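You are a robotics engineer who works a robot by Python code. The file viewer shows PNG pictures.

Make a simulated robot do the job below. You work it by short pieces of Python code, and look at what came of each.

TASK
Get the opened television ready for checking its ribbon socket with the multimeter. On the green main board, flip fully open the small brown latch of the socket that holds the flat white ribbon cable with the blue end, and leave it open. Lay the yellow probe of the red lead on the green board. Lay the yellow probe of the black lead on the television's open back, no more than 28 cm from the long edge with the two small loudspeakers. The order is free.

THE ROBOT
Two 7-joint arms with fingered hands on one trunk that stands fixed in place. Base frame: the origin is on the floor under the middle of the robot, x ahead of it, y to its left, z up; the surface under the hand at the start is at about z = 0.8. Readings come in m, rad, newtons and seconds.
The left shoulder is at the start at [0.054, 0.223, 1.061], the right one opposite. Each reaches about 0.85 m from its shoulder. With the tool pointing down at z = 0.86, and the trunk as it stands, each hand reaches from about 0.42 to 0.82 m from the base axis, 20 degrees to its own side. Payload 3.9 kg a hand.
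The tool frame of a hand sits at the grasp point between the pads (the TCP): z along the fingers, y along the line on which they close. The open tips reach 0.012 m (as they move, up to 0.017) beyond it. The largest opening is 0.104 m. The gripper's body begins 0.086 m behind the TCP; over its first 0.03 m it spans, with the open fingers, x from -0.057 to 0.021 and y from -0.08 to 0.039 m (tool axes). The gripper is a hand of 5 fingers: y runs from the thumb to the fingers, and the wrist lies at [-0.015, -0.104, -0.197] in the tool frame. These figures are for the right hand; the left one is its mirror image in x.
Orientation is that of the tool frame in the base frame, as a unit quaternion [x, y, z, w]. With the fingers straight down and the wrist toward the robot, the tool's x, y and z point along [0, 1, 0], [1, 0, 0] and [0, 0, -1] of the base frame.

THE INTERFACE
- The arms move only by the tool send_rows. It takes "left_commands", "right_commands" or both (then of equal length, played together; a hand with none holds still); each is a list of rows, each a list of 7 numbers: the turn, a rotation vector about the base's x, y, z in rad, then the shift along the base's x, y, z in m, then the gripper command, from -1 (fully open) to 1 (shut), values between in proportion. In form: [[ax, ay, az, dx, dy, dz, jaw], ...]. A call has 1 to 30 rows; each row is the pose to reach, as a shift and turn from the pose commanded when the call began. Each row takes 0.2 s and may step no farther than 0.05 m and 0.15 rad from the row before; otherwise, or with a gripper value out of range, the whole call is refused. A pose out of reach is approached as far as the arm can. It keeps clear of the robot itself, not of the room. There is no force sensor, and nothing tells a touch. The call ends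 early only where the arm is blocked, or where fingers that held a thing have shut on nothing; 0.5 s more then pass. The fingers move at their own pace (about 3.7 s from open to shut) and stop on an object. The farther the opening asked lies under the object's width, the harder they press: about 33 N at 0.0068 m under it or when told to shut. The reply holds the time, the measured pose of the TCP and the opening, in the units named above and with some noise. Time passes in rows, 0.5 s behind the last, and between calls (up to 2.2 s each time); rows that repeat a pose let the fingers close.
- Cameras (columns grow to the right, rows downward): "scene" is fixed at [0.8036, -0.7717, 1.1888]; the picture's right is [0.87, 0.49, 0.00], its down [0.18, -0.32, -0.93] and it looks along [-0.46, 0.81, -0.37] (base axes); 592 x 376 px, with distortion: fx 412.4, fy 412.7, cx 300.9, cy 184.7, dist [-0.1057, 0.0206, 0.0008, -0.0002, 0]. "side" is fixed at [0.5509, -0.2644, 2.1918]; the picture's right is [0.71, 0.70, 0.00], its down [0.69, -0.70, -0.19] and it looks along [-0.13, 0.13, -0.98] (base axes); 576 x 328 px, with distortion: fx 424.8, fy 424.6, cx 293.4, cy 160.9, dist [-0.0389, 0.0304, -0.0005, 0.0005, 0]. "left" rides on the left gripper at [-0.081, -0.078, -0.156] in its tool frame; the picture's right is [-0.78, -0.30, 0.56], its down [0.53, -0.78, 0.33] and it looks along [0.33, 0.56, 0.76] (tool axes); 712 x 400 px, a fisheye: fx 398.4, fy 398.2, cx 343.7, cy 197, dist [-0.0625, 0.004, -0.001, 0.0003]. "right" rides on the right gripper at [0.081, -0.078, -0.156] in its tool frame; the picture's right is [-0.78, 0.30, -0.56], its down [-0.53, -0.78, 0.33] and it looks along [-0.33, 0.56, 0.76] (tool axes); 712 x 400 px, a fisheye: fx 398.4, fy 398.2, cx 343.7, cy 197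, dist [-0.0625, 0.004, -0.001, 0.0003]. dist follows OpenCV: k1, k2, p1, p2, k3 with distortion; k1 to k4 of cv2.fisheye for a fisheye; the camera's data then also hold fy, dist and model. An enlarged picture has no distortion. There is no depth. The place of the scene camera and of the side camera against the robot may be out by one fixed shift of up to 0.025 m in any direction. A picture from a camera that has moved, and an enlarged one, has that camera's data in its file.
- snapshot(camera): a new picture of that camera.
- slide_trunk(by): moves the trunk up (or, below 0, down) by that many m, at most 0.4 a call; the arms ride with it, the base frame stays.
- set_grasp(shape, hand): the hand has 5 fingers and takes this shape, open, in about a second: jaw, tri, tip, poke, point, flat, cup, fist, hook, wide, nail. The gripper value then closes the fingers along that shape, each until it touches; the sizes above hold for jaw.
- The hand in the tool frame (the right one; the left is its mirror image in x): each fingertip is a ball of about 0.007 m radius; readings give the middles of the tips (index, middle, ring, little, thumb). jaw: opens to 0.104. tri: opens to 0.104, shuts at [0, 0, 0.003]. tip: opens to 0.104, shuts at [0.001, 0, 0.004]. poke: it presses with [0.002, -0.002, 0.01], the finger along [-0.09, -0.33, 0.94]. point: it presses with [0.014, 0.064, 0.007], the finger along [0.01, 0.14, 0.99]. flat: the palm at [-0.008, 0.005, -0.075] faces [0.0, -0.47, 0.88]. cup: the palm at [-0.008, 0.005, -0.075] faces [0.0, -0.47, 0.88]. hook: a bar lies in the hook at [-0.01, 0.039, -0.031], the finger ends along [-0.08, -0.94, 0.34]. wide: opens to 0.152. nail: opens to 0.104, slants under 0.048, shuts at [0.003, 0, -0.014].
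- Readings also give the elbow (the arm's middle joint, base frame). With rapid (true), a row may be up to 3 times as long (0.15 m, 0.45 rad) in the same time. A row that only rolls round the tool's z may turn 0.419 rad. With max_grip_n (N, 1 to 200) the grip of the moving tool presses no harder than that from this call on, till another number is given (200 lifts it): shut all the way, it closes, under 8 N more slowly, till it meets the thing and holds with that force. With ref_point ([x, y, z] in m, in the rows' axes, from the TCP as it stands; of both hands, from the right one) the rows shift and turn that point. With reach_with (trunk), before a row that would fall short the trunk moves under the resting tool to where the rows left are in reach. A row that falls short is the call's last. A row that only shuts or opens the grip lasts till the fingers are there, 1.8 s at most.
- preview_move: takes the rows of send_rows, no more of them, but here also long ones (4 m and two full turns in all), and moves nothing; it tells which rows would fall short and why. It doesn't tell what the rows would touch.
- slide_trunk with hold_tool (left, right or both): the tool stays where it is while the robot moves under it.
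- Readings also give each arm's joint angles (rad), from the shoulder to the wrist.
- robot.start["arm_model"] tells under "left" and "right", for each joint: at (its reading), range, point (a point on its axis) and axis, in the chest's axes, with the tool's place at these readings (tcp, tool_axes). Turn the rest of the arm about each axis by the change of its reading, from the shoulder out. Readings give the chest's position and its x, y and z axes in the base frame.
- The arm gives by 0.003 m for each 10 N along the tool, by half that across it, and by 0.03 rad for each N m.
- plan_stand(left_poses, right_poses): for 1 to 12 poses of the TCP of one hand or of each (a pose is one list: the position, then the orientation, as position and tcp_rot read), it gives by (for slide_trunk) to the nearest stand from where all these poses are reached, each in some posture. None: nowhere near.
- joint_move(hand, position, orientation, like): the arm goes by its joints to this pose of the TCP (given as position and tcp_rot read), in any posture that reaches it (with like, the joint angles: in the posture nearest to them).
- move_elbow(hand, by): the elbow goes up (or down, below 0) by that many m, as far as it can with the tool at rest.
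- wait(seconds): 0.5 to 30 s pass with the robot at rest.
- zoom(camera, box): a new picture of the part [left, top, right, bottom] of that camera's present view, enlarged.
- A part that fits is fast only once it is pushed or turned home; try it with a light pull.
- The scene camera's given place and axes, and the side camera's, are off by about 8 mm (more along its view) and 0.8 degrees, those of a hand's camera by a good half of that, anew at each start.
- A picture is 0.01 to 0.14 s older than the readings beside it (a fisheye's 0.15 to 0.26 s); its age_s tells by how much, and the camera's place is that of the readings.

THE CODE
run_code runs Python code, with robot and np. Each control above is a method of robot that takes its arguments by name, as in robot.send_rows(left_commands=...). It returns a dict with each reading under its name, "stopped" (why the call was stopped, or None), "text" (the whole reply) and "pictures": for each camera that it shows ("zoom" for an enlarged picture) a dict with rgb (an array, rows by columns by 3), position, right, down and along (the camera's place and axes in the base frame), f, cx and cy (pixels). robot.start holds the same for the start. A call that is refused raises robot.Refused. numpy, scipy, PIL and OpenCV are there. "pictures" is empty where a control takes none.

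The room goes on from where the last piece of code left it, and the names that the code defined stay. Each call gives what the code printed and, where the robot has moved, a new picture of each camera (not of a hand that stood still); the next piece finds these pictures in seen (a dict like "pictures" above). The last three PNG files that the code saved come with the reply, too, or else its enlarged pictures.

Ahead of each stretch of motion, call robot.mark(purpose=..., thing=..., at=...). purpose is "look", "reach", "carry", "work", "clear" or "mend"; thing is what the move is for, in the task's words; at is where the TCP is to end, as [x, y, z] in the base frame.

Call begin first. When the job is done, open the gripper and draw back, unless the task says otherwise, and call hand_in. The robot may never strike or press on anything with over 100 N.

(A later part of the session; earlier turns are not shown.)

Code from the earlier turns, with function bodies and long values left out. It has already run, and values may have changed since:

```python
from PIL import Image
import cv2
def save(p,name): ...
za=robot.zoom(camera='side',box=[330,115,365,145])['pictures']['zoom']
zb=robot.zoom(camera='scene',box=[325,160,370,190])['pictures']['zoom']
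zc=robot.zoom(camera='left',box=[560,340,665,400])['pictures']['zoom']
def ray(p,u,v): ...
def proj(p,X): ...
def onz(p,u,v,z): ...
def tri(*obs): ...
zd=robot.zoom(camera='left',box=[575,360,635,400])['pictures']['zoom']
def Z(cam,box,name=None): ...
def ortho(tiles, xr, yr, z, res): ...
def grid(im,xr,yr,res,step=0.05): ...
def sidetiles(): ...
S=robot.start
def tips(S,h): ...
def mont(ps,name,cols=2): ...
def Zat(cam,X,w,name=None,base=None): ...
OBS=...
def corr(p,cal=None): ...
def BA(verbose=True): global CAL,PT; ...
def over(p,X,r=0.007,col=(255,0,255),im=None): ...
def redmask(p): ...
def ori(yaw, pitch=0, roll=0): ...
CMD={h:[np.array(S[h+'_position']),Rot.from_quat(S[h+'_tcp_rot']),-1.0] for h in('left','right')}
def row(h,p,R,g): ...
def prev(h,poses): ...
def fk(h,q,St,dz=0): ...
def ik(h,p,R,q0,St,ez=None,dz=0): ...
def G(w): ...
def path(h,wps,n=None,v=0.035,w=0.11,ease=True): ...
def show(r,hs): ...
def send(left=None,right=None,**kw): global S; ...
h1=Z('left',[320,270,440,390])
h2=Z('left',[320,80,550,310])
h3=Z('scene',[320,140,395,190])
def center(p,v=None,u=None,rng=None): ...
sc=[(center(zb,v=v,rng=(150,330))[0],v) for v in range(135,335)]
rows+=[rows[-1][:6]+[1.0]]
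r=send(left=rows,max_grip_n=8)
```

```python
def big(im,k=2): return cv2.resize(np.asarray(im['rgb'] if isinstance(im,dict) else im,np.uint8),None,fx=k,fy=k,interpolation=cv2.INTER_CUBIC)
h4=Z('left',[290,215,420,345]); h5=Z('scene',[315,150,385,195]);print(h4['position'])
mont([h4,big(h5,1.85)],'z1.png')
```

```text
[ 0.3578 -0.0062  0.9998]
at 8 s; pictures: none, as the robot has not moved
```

View /workdir/runs/start0/z1.png

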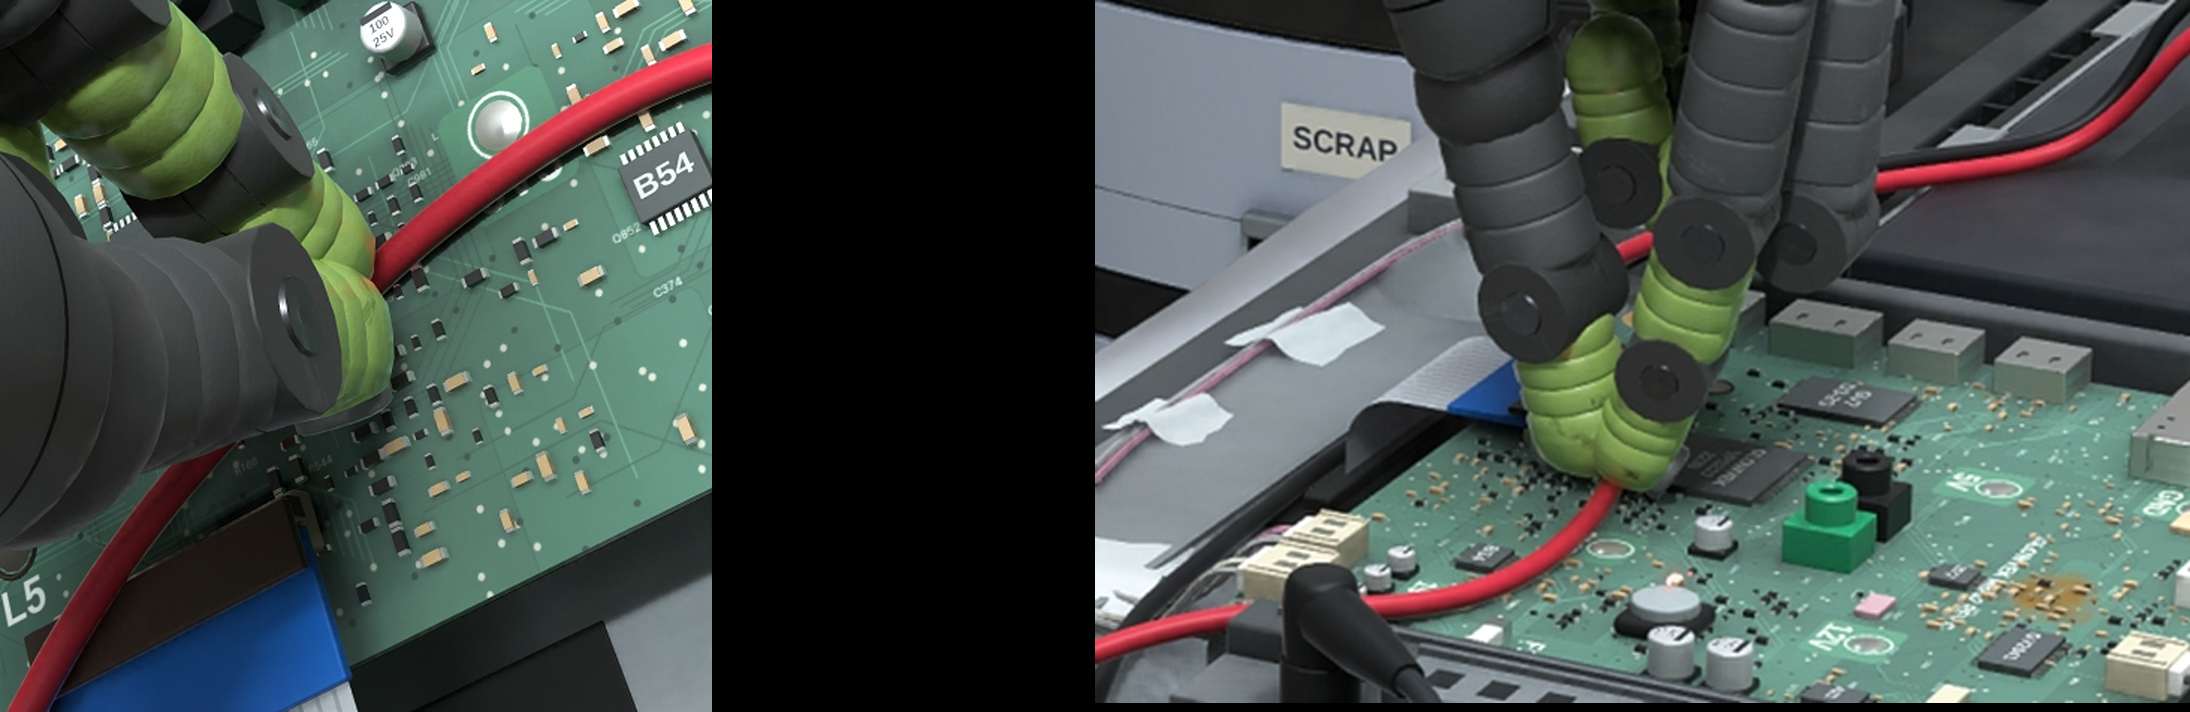

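```python
print(tri((corr(h4),380,268),(corr(h5),277,263)),onz(corr(h4),45,655,0.837))
robot.mark(purpose='work',thing='red lead: slide it off the brown latch',at=[0.452,0.104,0.8425])
rows=[[0,0,0,0.001,0,0.0005,G(0.005)]]*2
old=[x if i!=0 else x.copy() for i,x in enumerate(CMD['left'])]
CMD['left'][2]=G(0.005)
rows+=path('left',[([0.4465,0.081,0.8422],ori(0),G(0.005)),([0.452,0.104,0.8425],ori(0),G(0.005))],n=8)
r=send(left=rows)
```

```text
(array([0.4395, 0.0705, 0.8316]), [0.0005196875666987766, 0.0005196875666987339]) [0.4192 0.1173 0.837 ]
t 10.6 stopped None chest [0.0168, -0.0007, 1.0654]
left pos [0.4524, 0.1039, 0.8444] cmd [0.452  0.104  0.8425] roterr [-0.0014  0.0014  0.    ] gap 0.0052 elbow [0.3152, 0.4217, 1.0111] q [1.527, 0.703, -1.421, 2.248, 0.819, -1.632, 1.47]
 tips tool [[-0.0008, 0.0103, 0.0043], [0.0087, -0.0034, -0.047], [0.0249, -0.0065, -0.0553], [0.037, -0.0073, -0.0621], [0.0004, -0.0114, 0.0034]]
 tips base [[0.4627, 0.1031, 0.8401], [0.4491, 0.1127, 0.8914], [0.446, 0.1289, 0.8997], [0.4452, 0.141, 0.9065], [0.441, 0.1043, 0.841]]
at 11 s; pictures: scene, left, side
```

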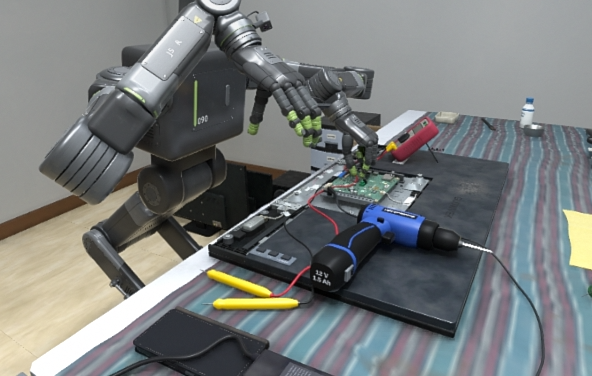

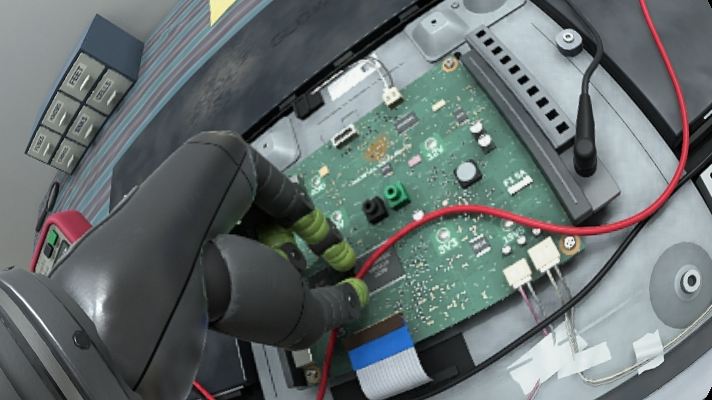

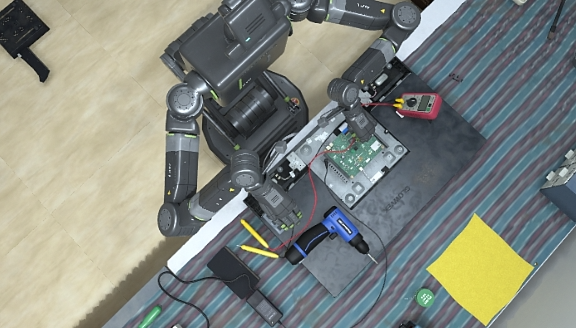

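```python
h6=Z('left',[270,230,440,400]); h7=Z('scene',[315,150,385,195]);print(h6['position'])
mont([h6,big(h7,1.85)],'a1.png')
```

```text
[0.3735 0.0242 1.    ]
at 11 s; pictures: none, as the robot has not moved
```

View /workdir/runs/start0/a1.png

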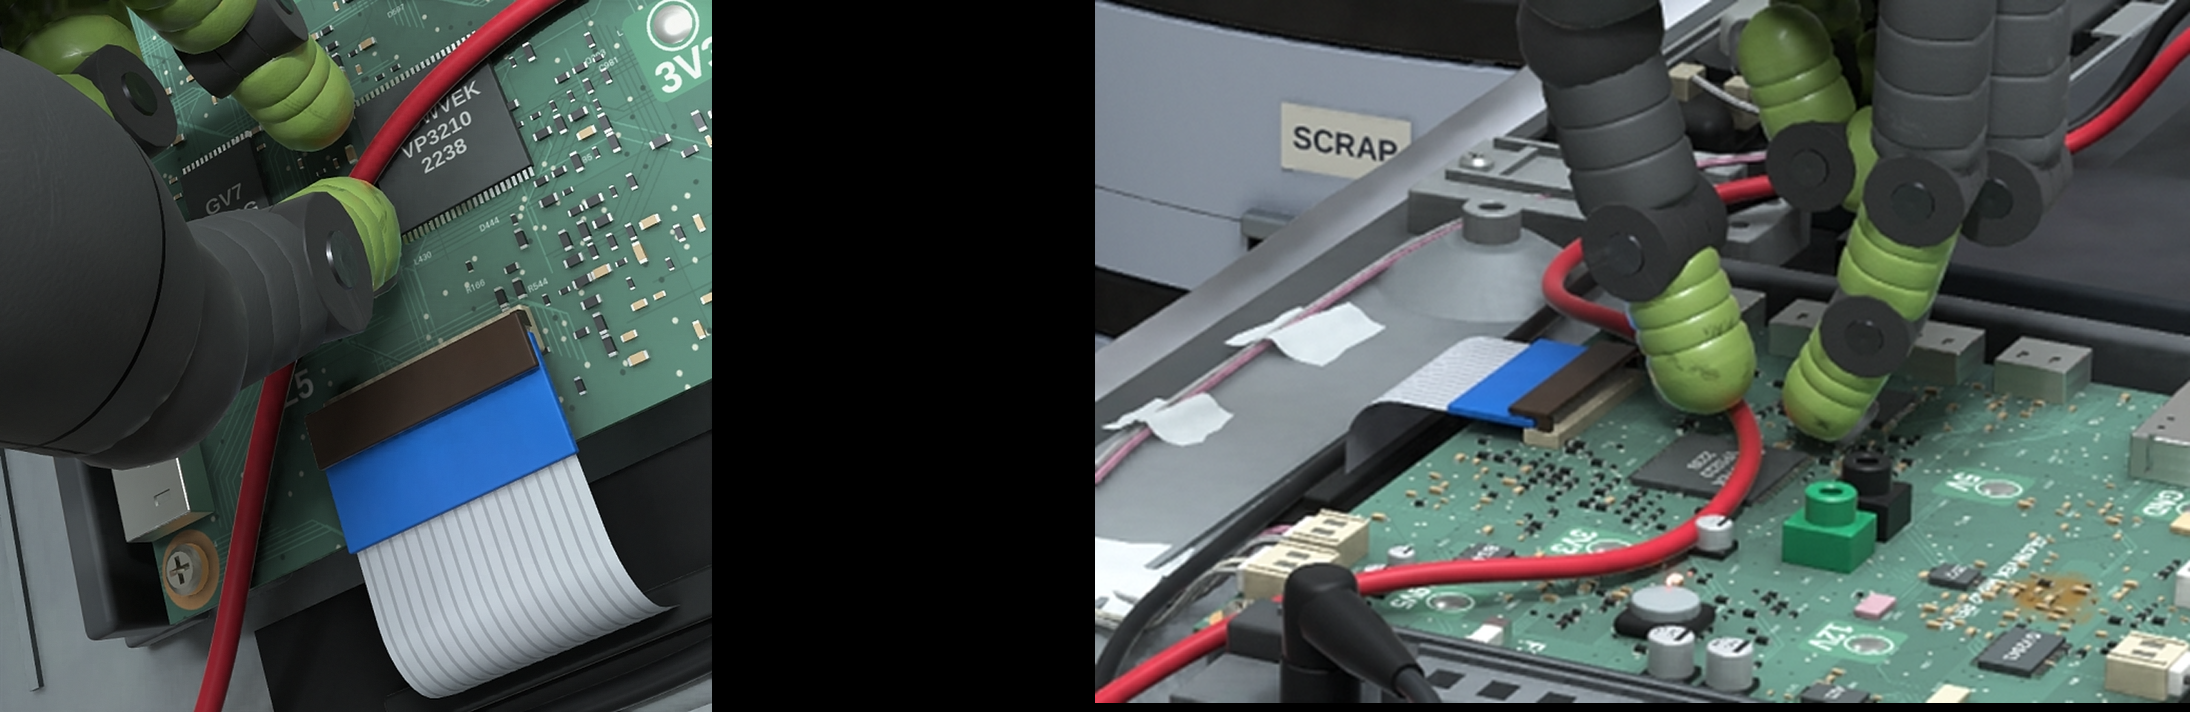

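```python
h8=Z('left',[335,295,435,395],'b1.png'); h9=Z('left',[385,305,425,345],'b2.png'); h10=Z('scene',[330,165,355,181]); Image.fromarray(big(h10,1.5)).save('b3.png')
print(h8['f'],h9['f'],h10['f'])
```

```text
2263.7 2656.1 5964.2
at 11 s; pictures: b1.png, b2.png, b3.png
```

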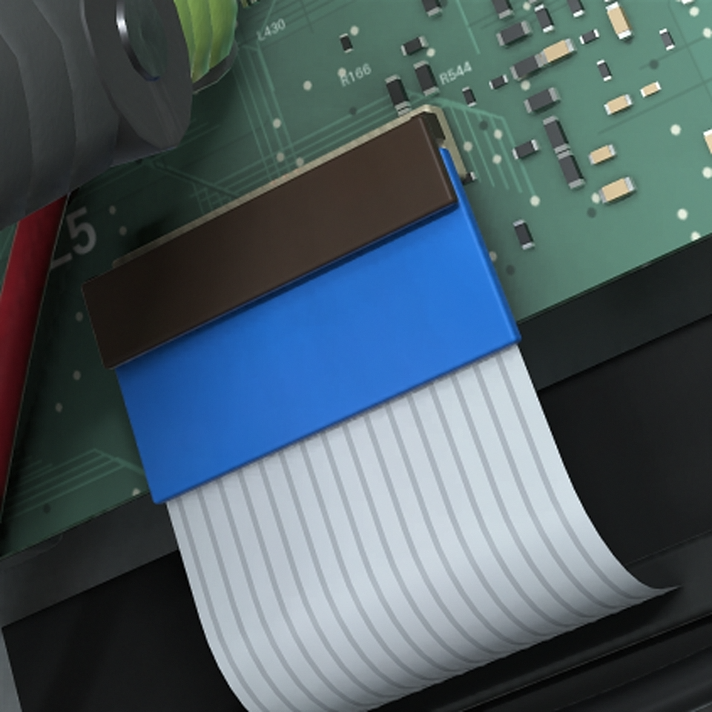

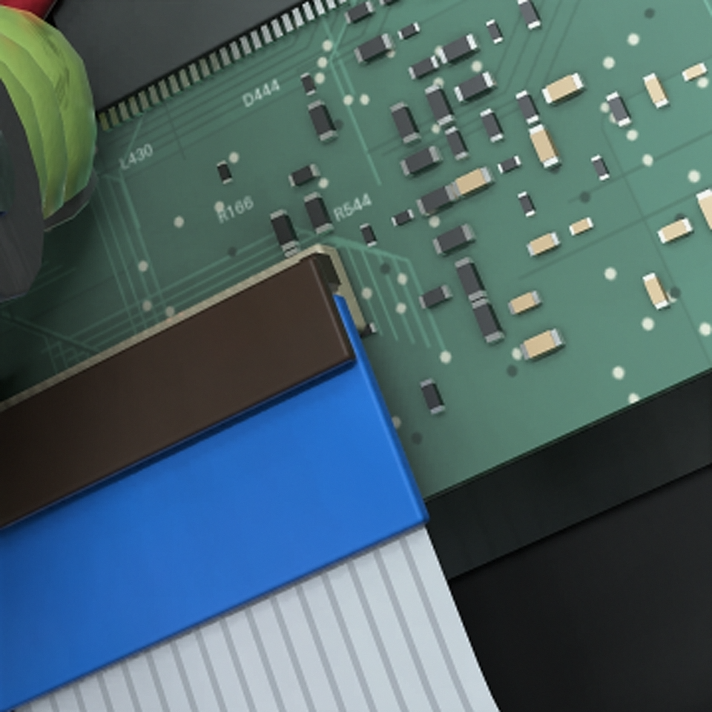

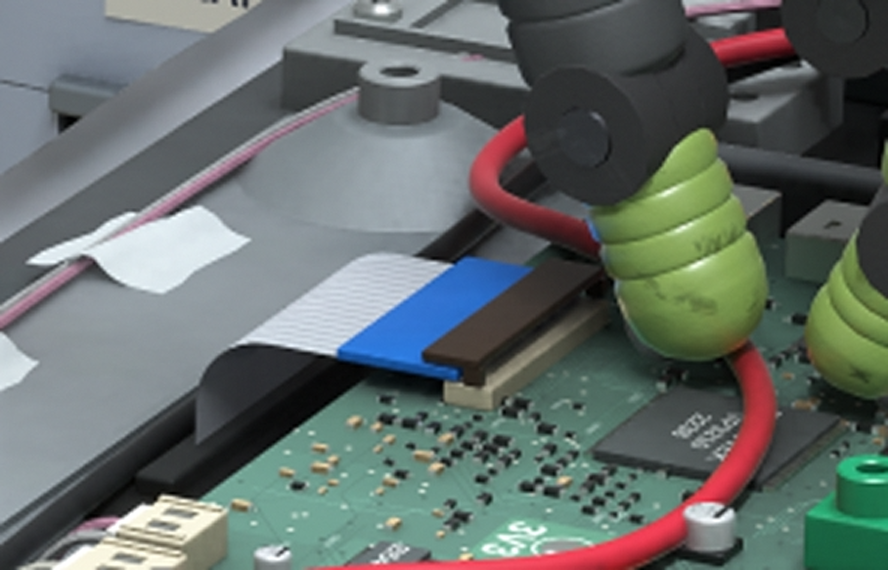

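```python
CMD['left'][0]=CMD['left'][0]+[0,0.0005,0.002]   # bookkeeping: mean offset of the readings
RL=ori(0,7); TH=np.array([0,-0.0278,0.0033])
def tcp_for(th,R=None): return np.array(th)-(R or RL).apply(TH)
goal=tcp_for([0.4075,0.105,0.8435])
robot.mark(purpose='reach',thing='small brown latch of the ribbon socket',at=goal.round(4).tolist())
r=send(left=path('left',[([0.452,0.1045,0.856],ori(0,2),G(0.011)),([0.445,0.105,0.859],ori(0,5),G(0.036)),(goal+[0.001,0,0.005],RL,G(0.04)),(goal,RL,G(0.04))],n=11))
k1=Z('left',[320,270,440,390]); k2=Z('scene',[326,163,356,182]); k3=Z('left',[380,40,640,300]);print(k1['position'])
mont([over(k1,tips(S,'left')[4]),big(over(k2,tips(S,'left')[4]),1.85)],'c1.png'); save(k3,'c2.png')
```

```text
t 13.1 stopped None chest [0.0167, -0.0007, 1.0654]
left pos [0.435, 0.1054, 0.8507] cmd [0.4347 0.105  0.8502] roterr [ 0.0042 -0.0009  0.0003] gap 0.0383 elbow [0.309, 0.4225, 1.006] q [1.508, 0.71, -1.452, 2.379, 0.665, -1.703, 1.557]
 tips tool [[0.0006, 0.0266, 0.0046], [0.0087, -0.0034, -0.047], [0.0249, -0.0065, -0.0553], [0.037, -0.0073, -0.0621], [0.0004, -0.0272, 0.0031]]
 tips base [[0.462, 0.106, 0.8494], [0.4259, 0.1139, 0.897], [0.4218, 0.1301, 0.9049], [0.4201, 0.1421, 0.9116], [0.4084, 0.1058, 0.8443]]
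[0.3385 0.0244 0.9963]
at 13 s; pictures: scene, left, side, c2.png
```

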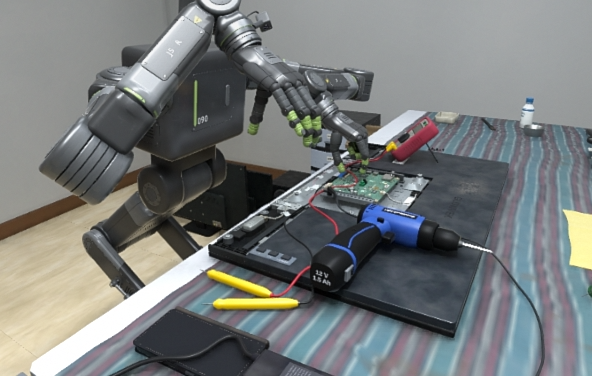

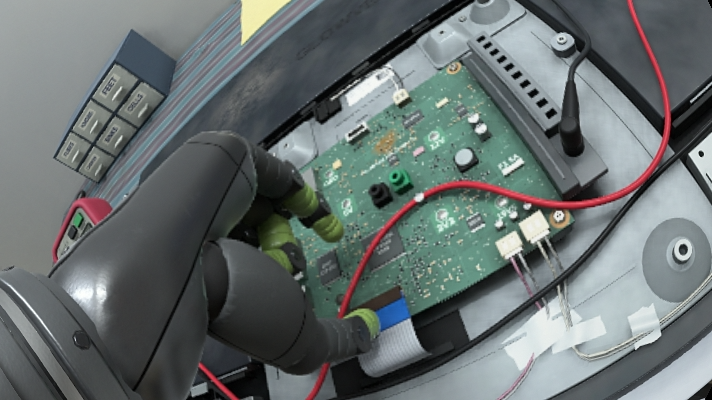

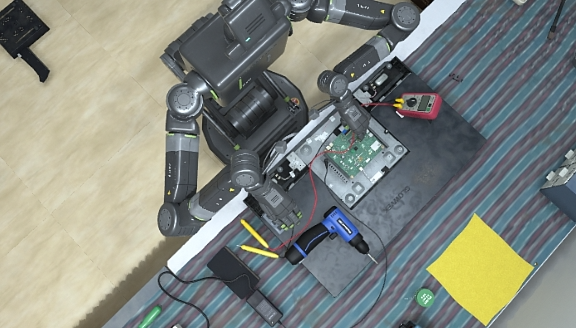

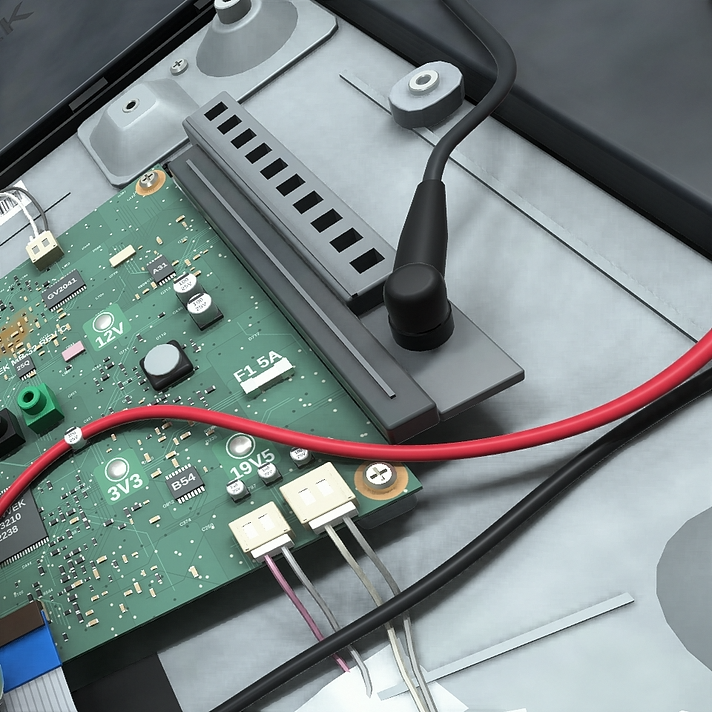

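View /workdir/runs/start0/c1.png

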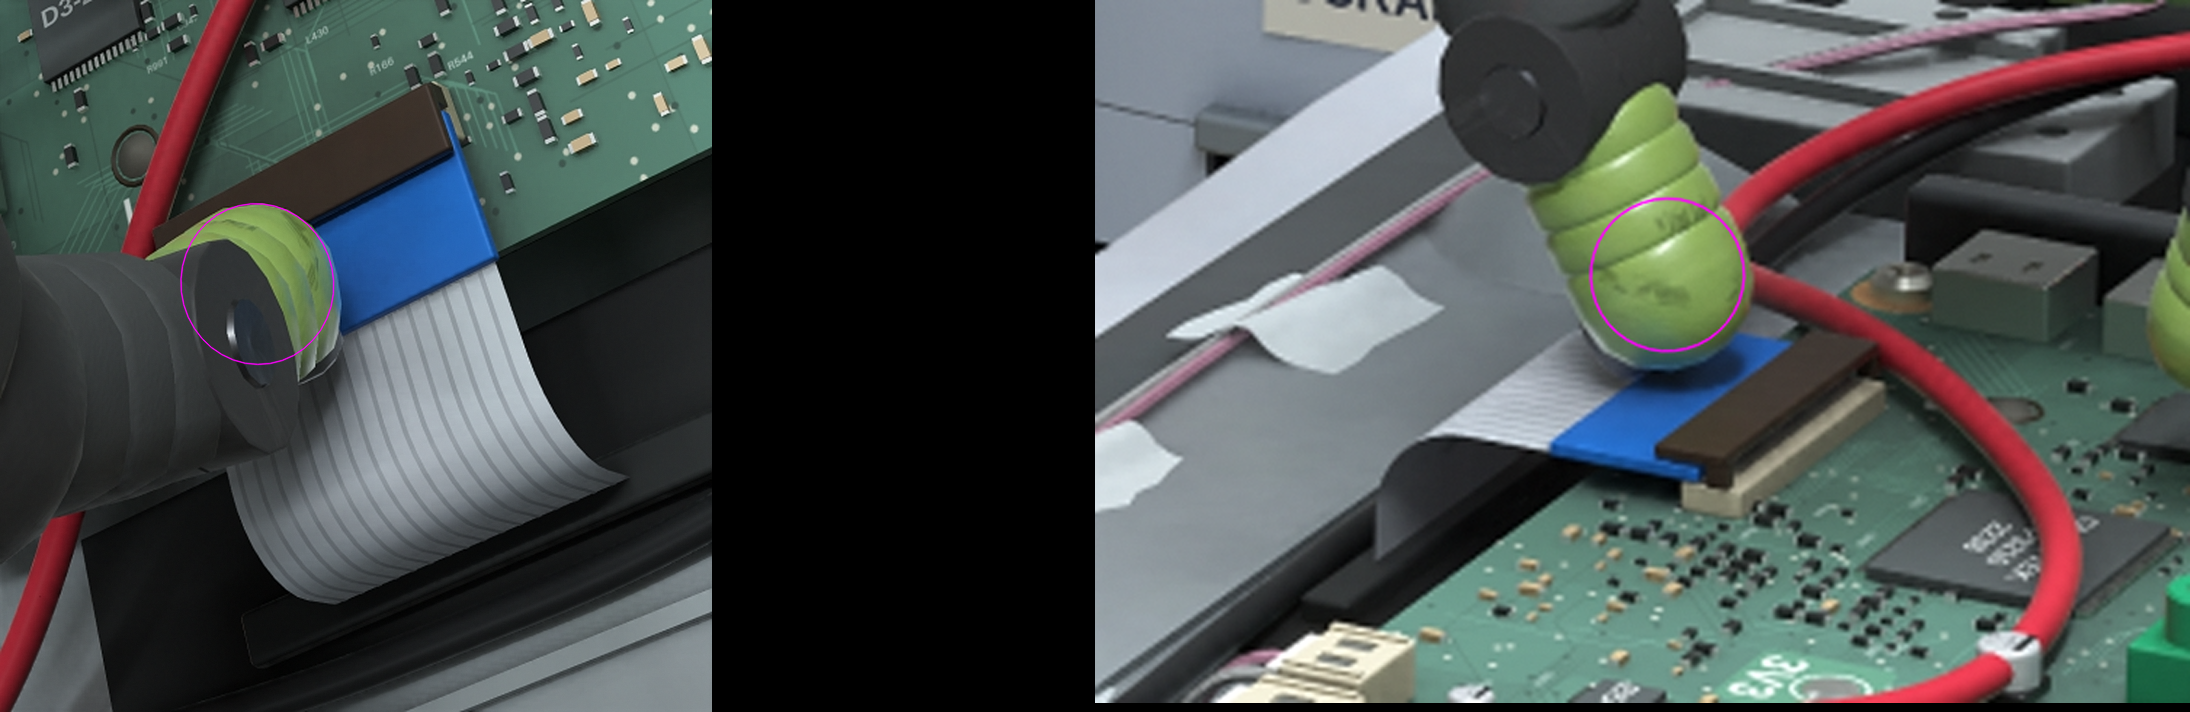

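```python
def mm(h,lst,**kw):
    return send(**{h:[[0,0,0,a/1000,b/1000,c/1000,CMD[h][2]] for a,b,c in lst]},**kw)
cnt=[0]
def lookL():
    global k1,k2
    k1=Z('left',[320,270,440,390]); k2=Z('scene',[326,163,356,182]);print(k1['position'])
    cnt[0]+=1
    save(k1,'L%d.png'%cnt[0]); Image.fromarray(big(over(k2,tips(S,'left')[4]),1.85)).save('S%d.png'%cnt[0])
robot.mark(purpose='work',thing='small brown latch: flip it open',at=(CMD['left'][0]+[0.003,0,-0.0026]).round(4).tolist())
r=mm('left',[(0.3,0,-1.5),(1.0,0,-2.6),(2.0,0,-2.7),(3.0,0,-2.6)])
lookL()
```

```text
t 14.0 stopped None chest [0.0149, 0.0002, 1.0658]
left pos [0.4354, 0.1058, 0.8509] cmd [0.4377 0.105  0.8476] roterr [0.0028 0.0062 0.0002] gap 0.0384 elbow [0.3114, 0.4198, 1.006] q [1.508, 0.714, -1.449, 2.37, 0.674, -1.693, 1.55]
 tips tool [[0.0006, 0.0266, 0.0046], [0.0087, -0.0034, -0.047], [0.0249, -0.0065, -0.0553], [0.037, -0.0073, -0.0621], [-0.0003, -0.0276, 0.0029]]
 tips base [[0.4624, 0.1064, 0.8494], [0.4266, 0.1144, 0.8972], [0.4225, 0.1305, 0.9051], [0.421, 0.1426, 0.9118], [0.4083, 0.1055, 0.8448]]
[0.34   0.0238 0.9965]
at 14 s; pictures: scene, side, L1.png, S1.png
```

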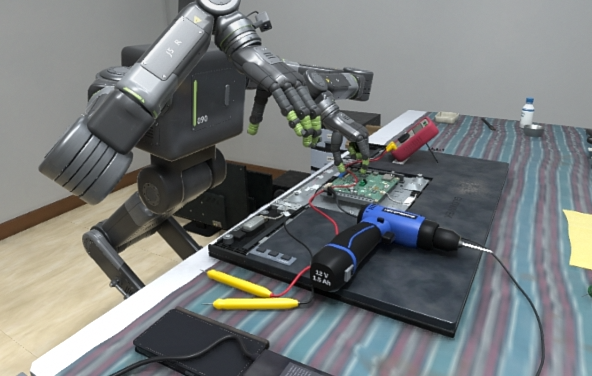

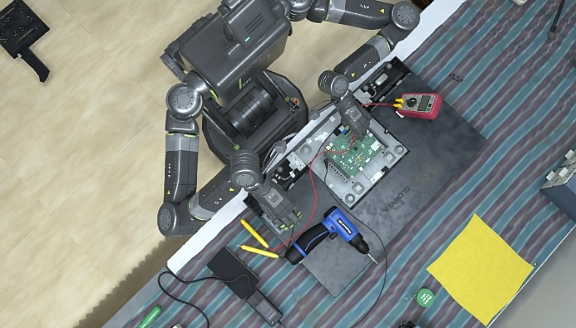

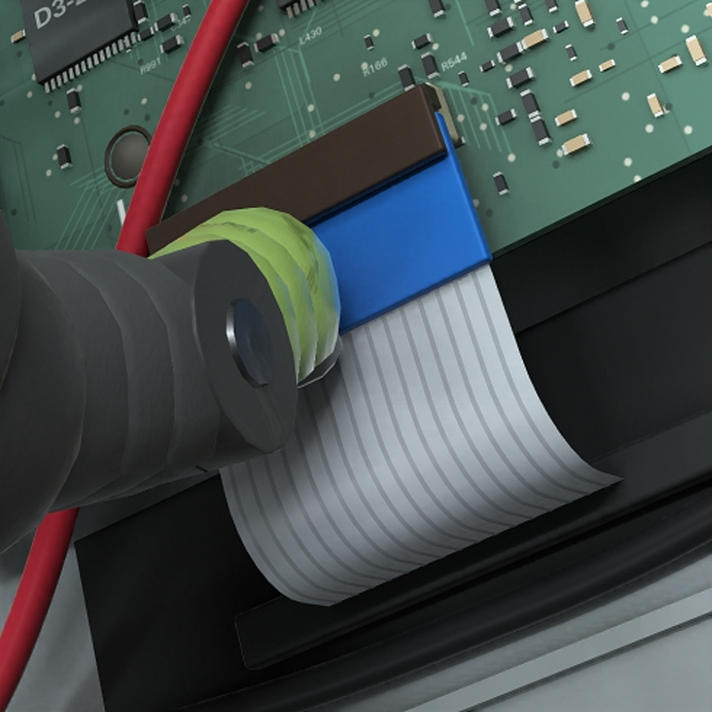

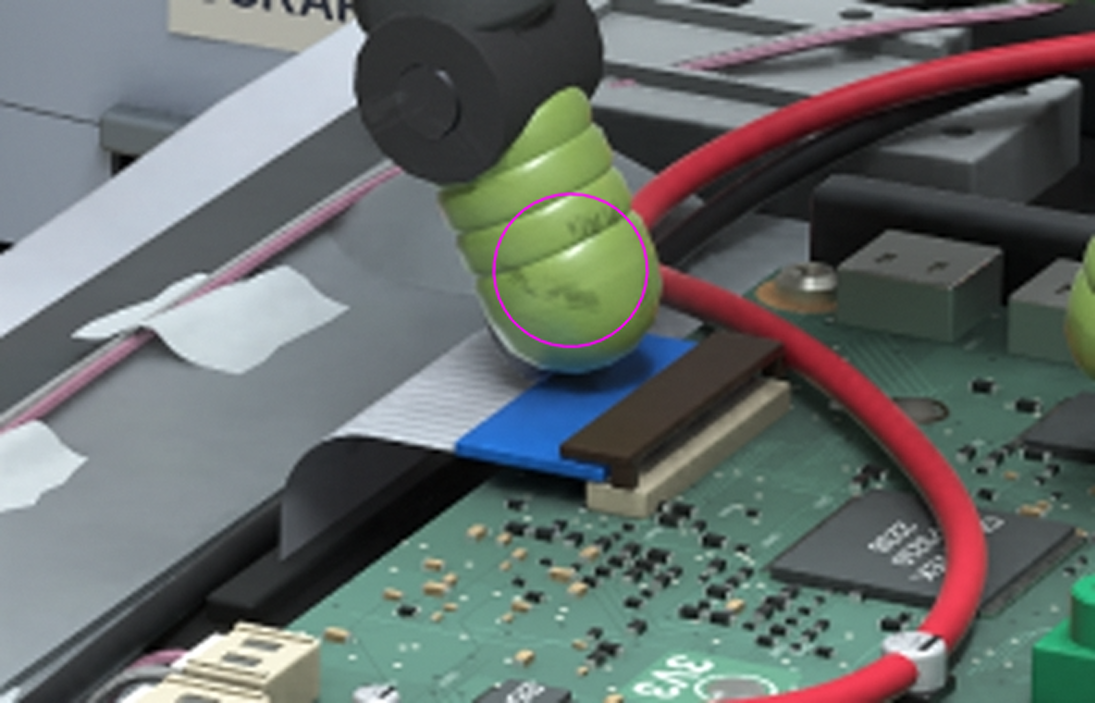

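```python
print(S['text'])
k1a,k2a=k1,k2
lookL()
k4=Z('side',[330,115,365,135]);Image.fromarray(big(k4,1.5)).save('c3.png')
```

```text
time: 14.0
left_position: [0.4354, 0.1058, 0.8509]
left_tcp_rot: [0.706, 0.706, 0.042, 0.04]
left_finger_gap: 0.0384
left_shape: tip
left_fingertips: [[0.0006, 0.0266, 0.0046], [0.0087, -0.0034, -0.047], [0.0249, -0.0065, -0.0553], [0.037, -0.0073, -0.0621], [-0.0003, -0.0276, 0.0029]]
left_joint angles: [1.508, 0.714, -1.449, 2.37, 0.674, -1.693, 1.55]
left_elbow: [0.3114, 0.4198, 1.006]
right_position: [0.4493, -0.2257, 1.0206]
right_tcp_rot: [0.707, 0.707, -0.001, -0.001]
right_finger_gap: 0.1034
right_shape: jaw
right_fingertips: [[0.0064, 0.0576, 0.0028], [-0.0112, 0.059, 0.0036], [-0.0278, 0.0584, 0.0001], [-0.0421, 0.0571, -0.0186], [0.0, -0.0596, 0.0024]]
right_joint angles: [1.484, 0.853, -0.654, 2.166, 1.19, -1.991, 0.97]
right_elbow: [0.2779, -0.4609, 1.0227]
left joints allow a turn about the tool's z of: [4.538, -1.396]
trunk travel left (down, up): [-0.184, 0.207]
chest position: [0.0149, 0.0002, 1.0658]
chest axes: [[0.988, 0.0001, -0.1547], [0.0, 1.0, 0.0006], [0.1547, -0.0006, 0.988]]
[0.34   0.0238 0.9965]
at 14 s; pictures: L2.png, S2.png, c3.png
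```

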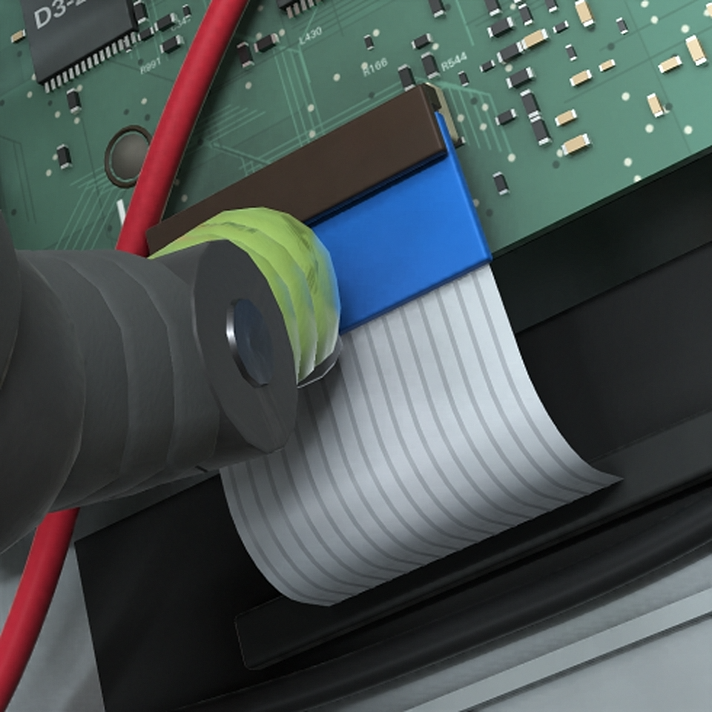

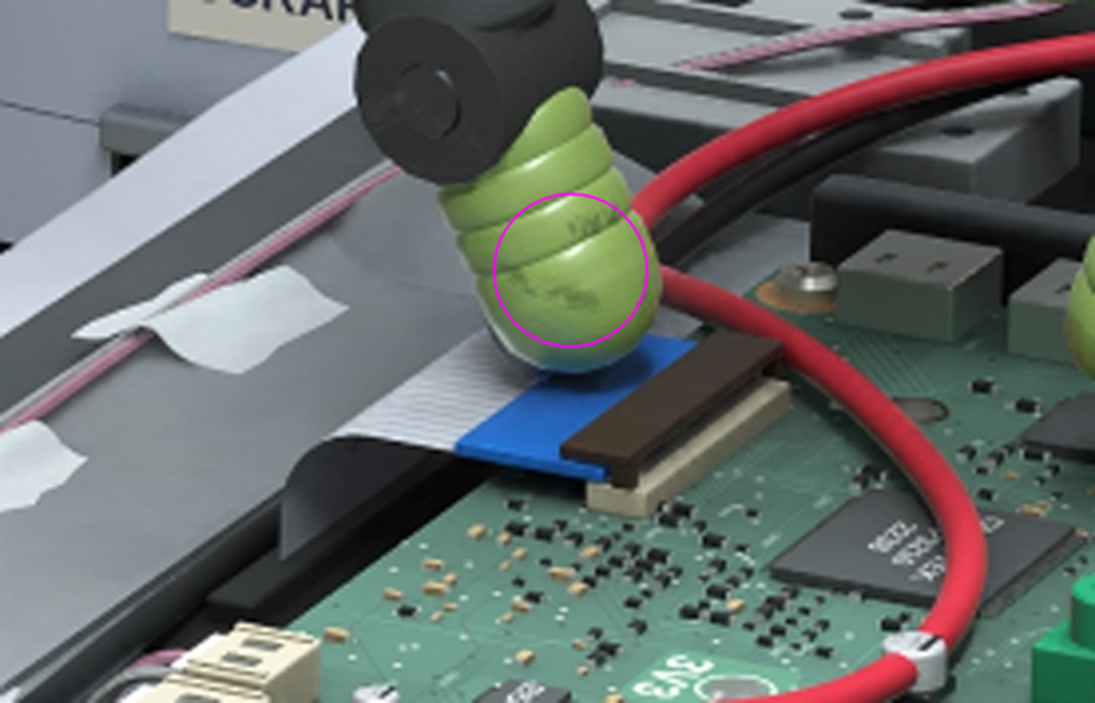

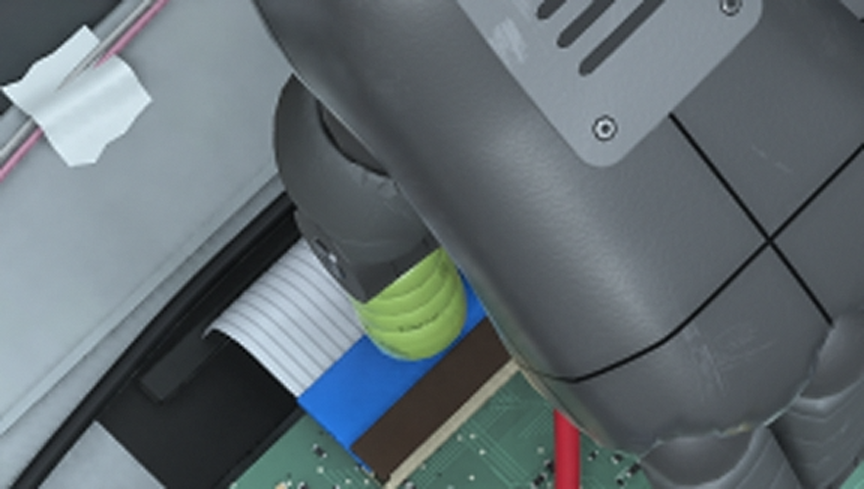

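```python
def T3(l=None,s=None,t=None):
    o=[]
    if l: o.append((corr(k1),*l))
    if s: o.append((corr(k2),(s[0]+.5)/1.85-.5,(s[1]+.5)/1.85-.5))
    if t: o.append((corr(k4),(t[0]+.5)/1.5-.5,(t[1]+.5)/1.5-.5))
    X,e=tri(*o);return X,np.round(np.array(e)*1000,2)
print('thumb',T3((257,292),(578,290),(416,311)),T3(None,(578,290),(416,311)),T3((257,292),(578,290)))
print('lA',T3((443,150),(562,444),(353,447)),T3(None,(562,444),(353,447)),T3((443,150),(562,444)))
print('blA',T3((488,259),(457,443),(298,399)),T3(None,(457,443),(298,399)))
print('lD',T3((420,84),(633,456),(385,481)))
print('ear bottom',T3((441,104),(612,483)))
print('blue front',T3((440,112),(605,468)))
print('radius',84/k1['f']*(np.array([0.409,0.105,0.843])-k1['position'])@k1['along'],84/1.85/k2['f']*(np.array([0.409,0.105,0.843])-k2['position'])@k2['along'])
```

```text
thumb (array([0.409 , 0.1068, 0.8424]), array([0.6 , 0.42, 0.74])) (array([0.4089, 0.1073, 0.8423]), array([0.47, 0.47])) (array([0.4089, 0.106 , 0.8428]), array([0.04, 0.04]))
lA (array([0.416 , 0.0877, 0.835 ]), array([0.73, 0.19, 0.76])) (array([0.4158, 0.0884, 0.8348]), array([0.29, 0.29])) (array([0.416 , 0.0869, 0.8353]), array([0.18, 0.18]))
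blA (array([0.4054, 0.0878, 0.8333]), array([0.66, 0.06, 0.65])) (array([0.4052, 0.0885, 0.8331]), array([0.13, 0.13]))
lD (array([0.4229, 0.0874, 0.8352]), array([0.64, 0.08, 0.59]))
ear bottom (array([0.4213, 0.0864, 0.8327]), array([0.07, 0.07]))
blue front (array([0.4203, 0.0865, 0.8338]), array([0.3, 0.3]))
radius 0.007644516333435868 0.007746995251849549
at 14 s; pictures: none, as the robot has not moved
```

```python
r=mm('left',[(0,0,1.0),(0,0,1.9),(0,0,2.3),(0,0,2.3)])
lookL()
```

```text
t 14.9 stopped None chest [0.0163, -0.0004, 1.0654]
left pos [0.4354, 0.1073, 0.8499] cmd [0.4377 0.105  0.8499] roterr [0.0042 0.0047 0.0003] gap 0.0394 elbow [0.3114, 0.4198, 1.006] q [1.508, 0.717, -1.447, 2.377, 0.672, -1.698, 1.55]
 tips tool [[0.0006, 0.0266, 0.0046], [0.0087, -0.0034, -0.047], [0.0249, -0.0065, -0.0553], [0.037, -0.0073, -0.0621], [-0.0007, -0.0276, 0.0032]]
 tips base [[0.4624, 0.1079, 0.8485], [0.4265, 0.1158, 0.8962], [0.4225, 0.132, 0.9042], [0.4209, 0.144, 0.9109], [0.4084, 0.1066, 0.8435]]
[0.3405 0.0255 0.9962]
at 15 s; pictures: scene, side, L3.png, S3.png
```

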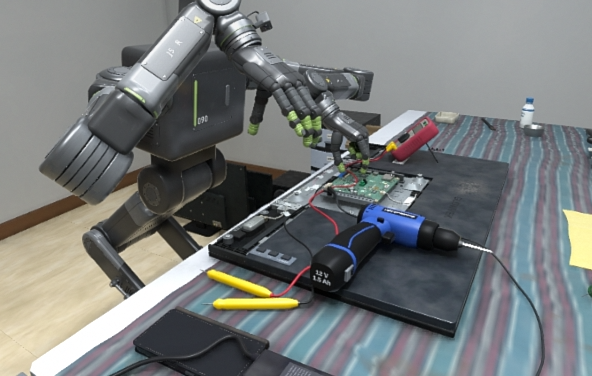

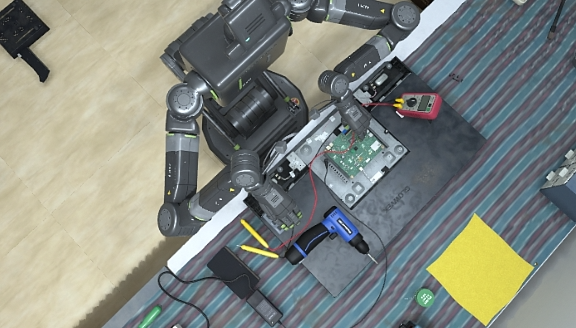

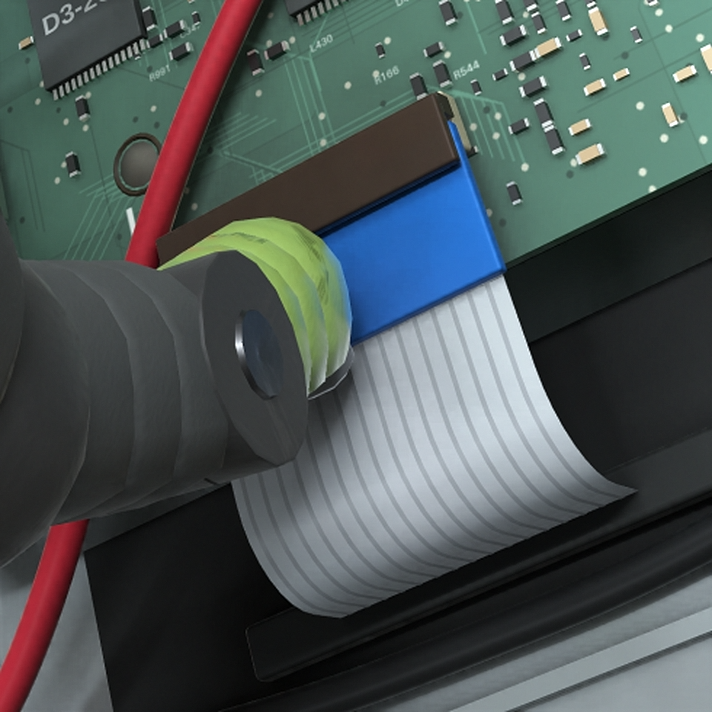

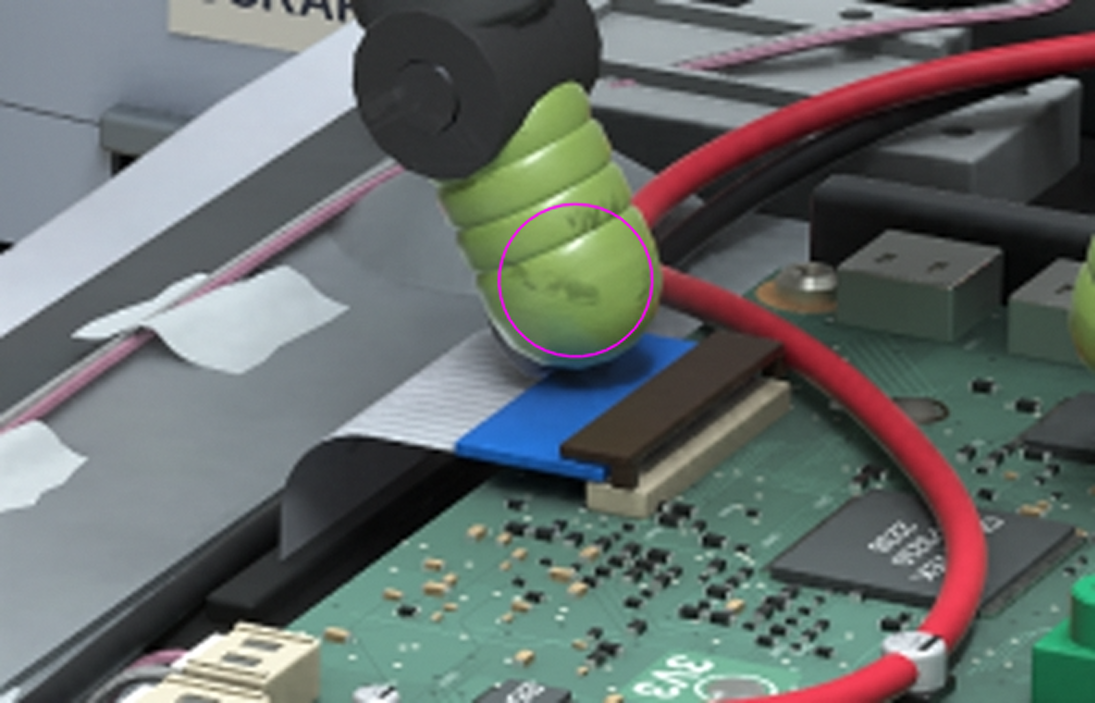

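```python
r=mm('left',[(-0.2,0,0.6),(-0.4,0,1.1),(-0.5,0,1.4),(-0.5,0,1.4)])
lookL()
```

```text
t 15.8 stopped None chest [0.0163, -0.0004, 1.0655]
left pos [0.4349, 0.1065, 0.8514] cmd [0.4372 0.105  0.8513] roterr [0.0042 0.0018 0.0017] gap 0.0387 elbow [0.3091, 0.4201, 1.0074] q [1.51, 0.712, -1.447, 2.377, 0.672, -1.702, 1.552]
 tips tool [[0.0006, 0.0266, 0.0046], [0.0087, -0.0034, -0.047], [0.0249, -0.0065, -0.0553], [0.037, -0.0073, -0.0621], [-0.0006, -0.0281, 0.0032]]
 tips base [[0.4619, 0.1072, 0.85], [0.4259, 0.115, 0.8977], [0.4218, 0.1312, 0.9056], [0.4201, 0.1432, 0.9123], [0.4074, 0.1059, 0.8448]]
[0.3383 0.0242 0.9959]
at 16 s; pictures: scene, side, L4.png, S4.png
```

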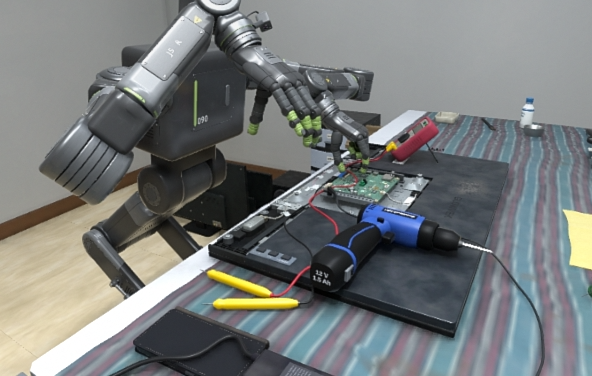

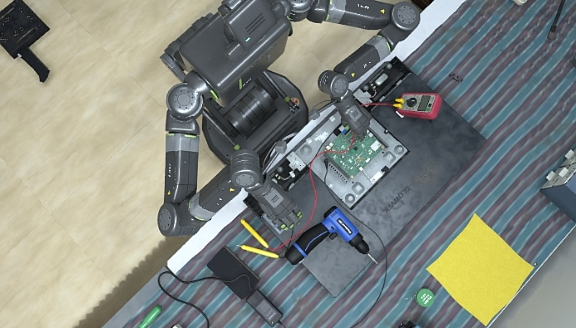

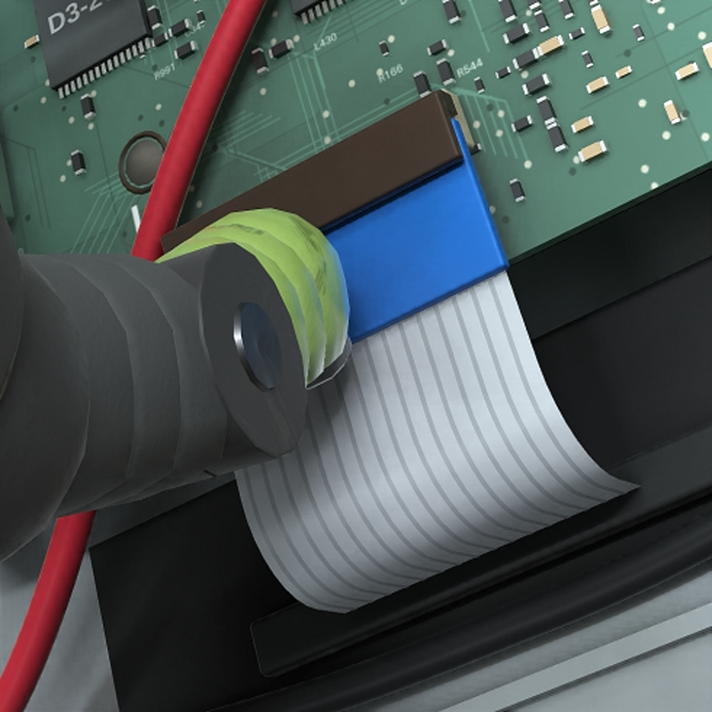

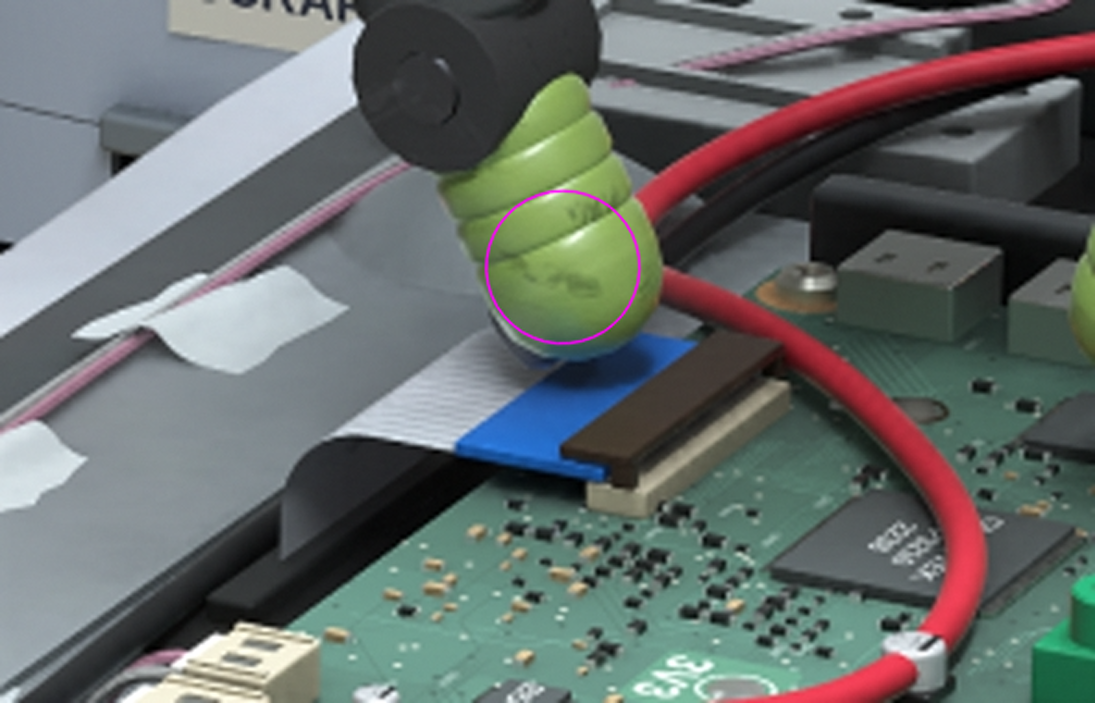

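```python
ims=[np.array(Image.open('c1.png'))[:703,1095:]]+[np.array(Image.open('S%d.png'%i)) for i in(2,3,4)]
mont([big(i[230:430,440:700],3) for i in ims],'d1.png')
ims=[np.array(Image.open('c1.png'))[:,:712]]+[np.array(Image.open('L%d.png'%i)) for i in(2,3,4)]
mont([big(np.clip(i[180:440,170:430].astype(float)*1.4,0,255).astype(np.uint8),2.5) for i in ims],'d2.png')
```

```text
at 16 s; pictures: d1.png, d2.png
```

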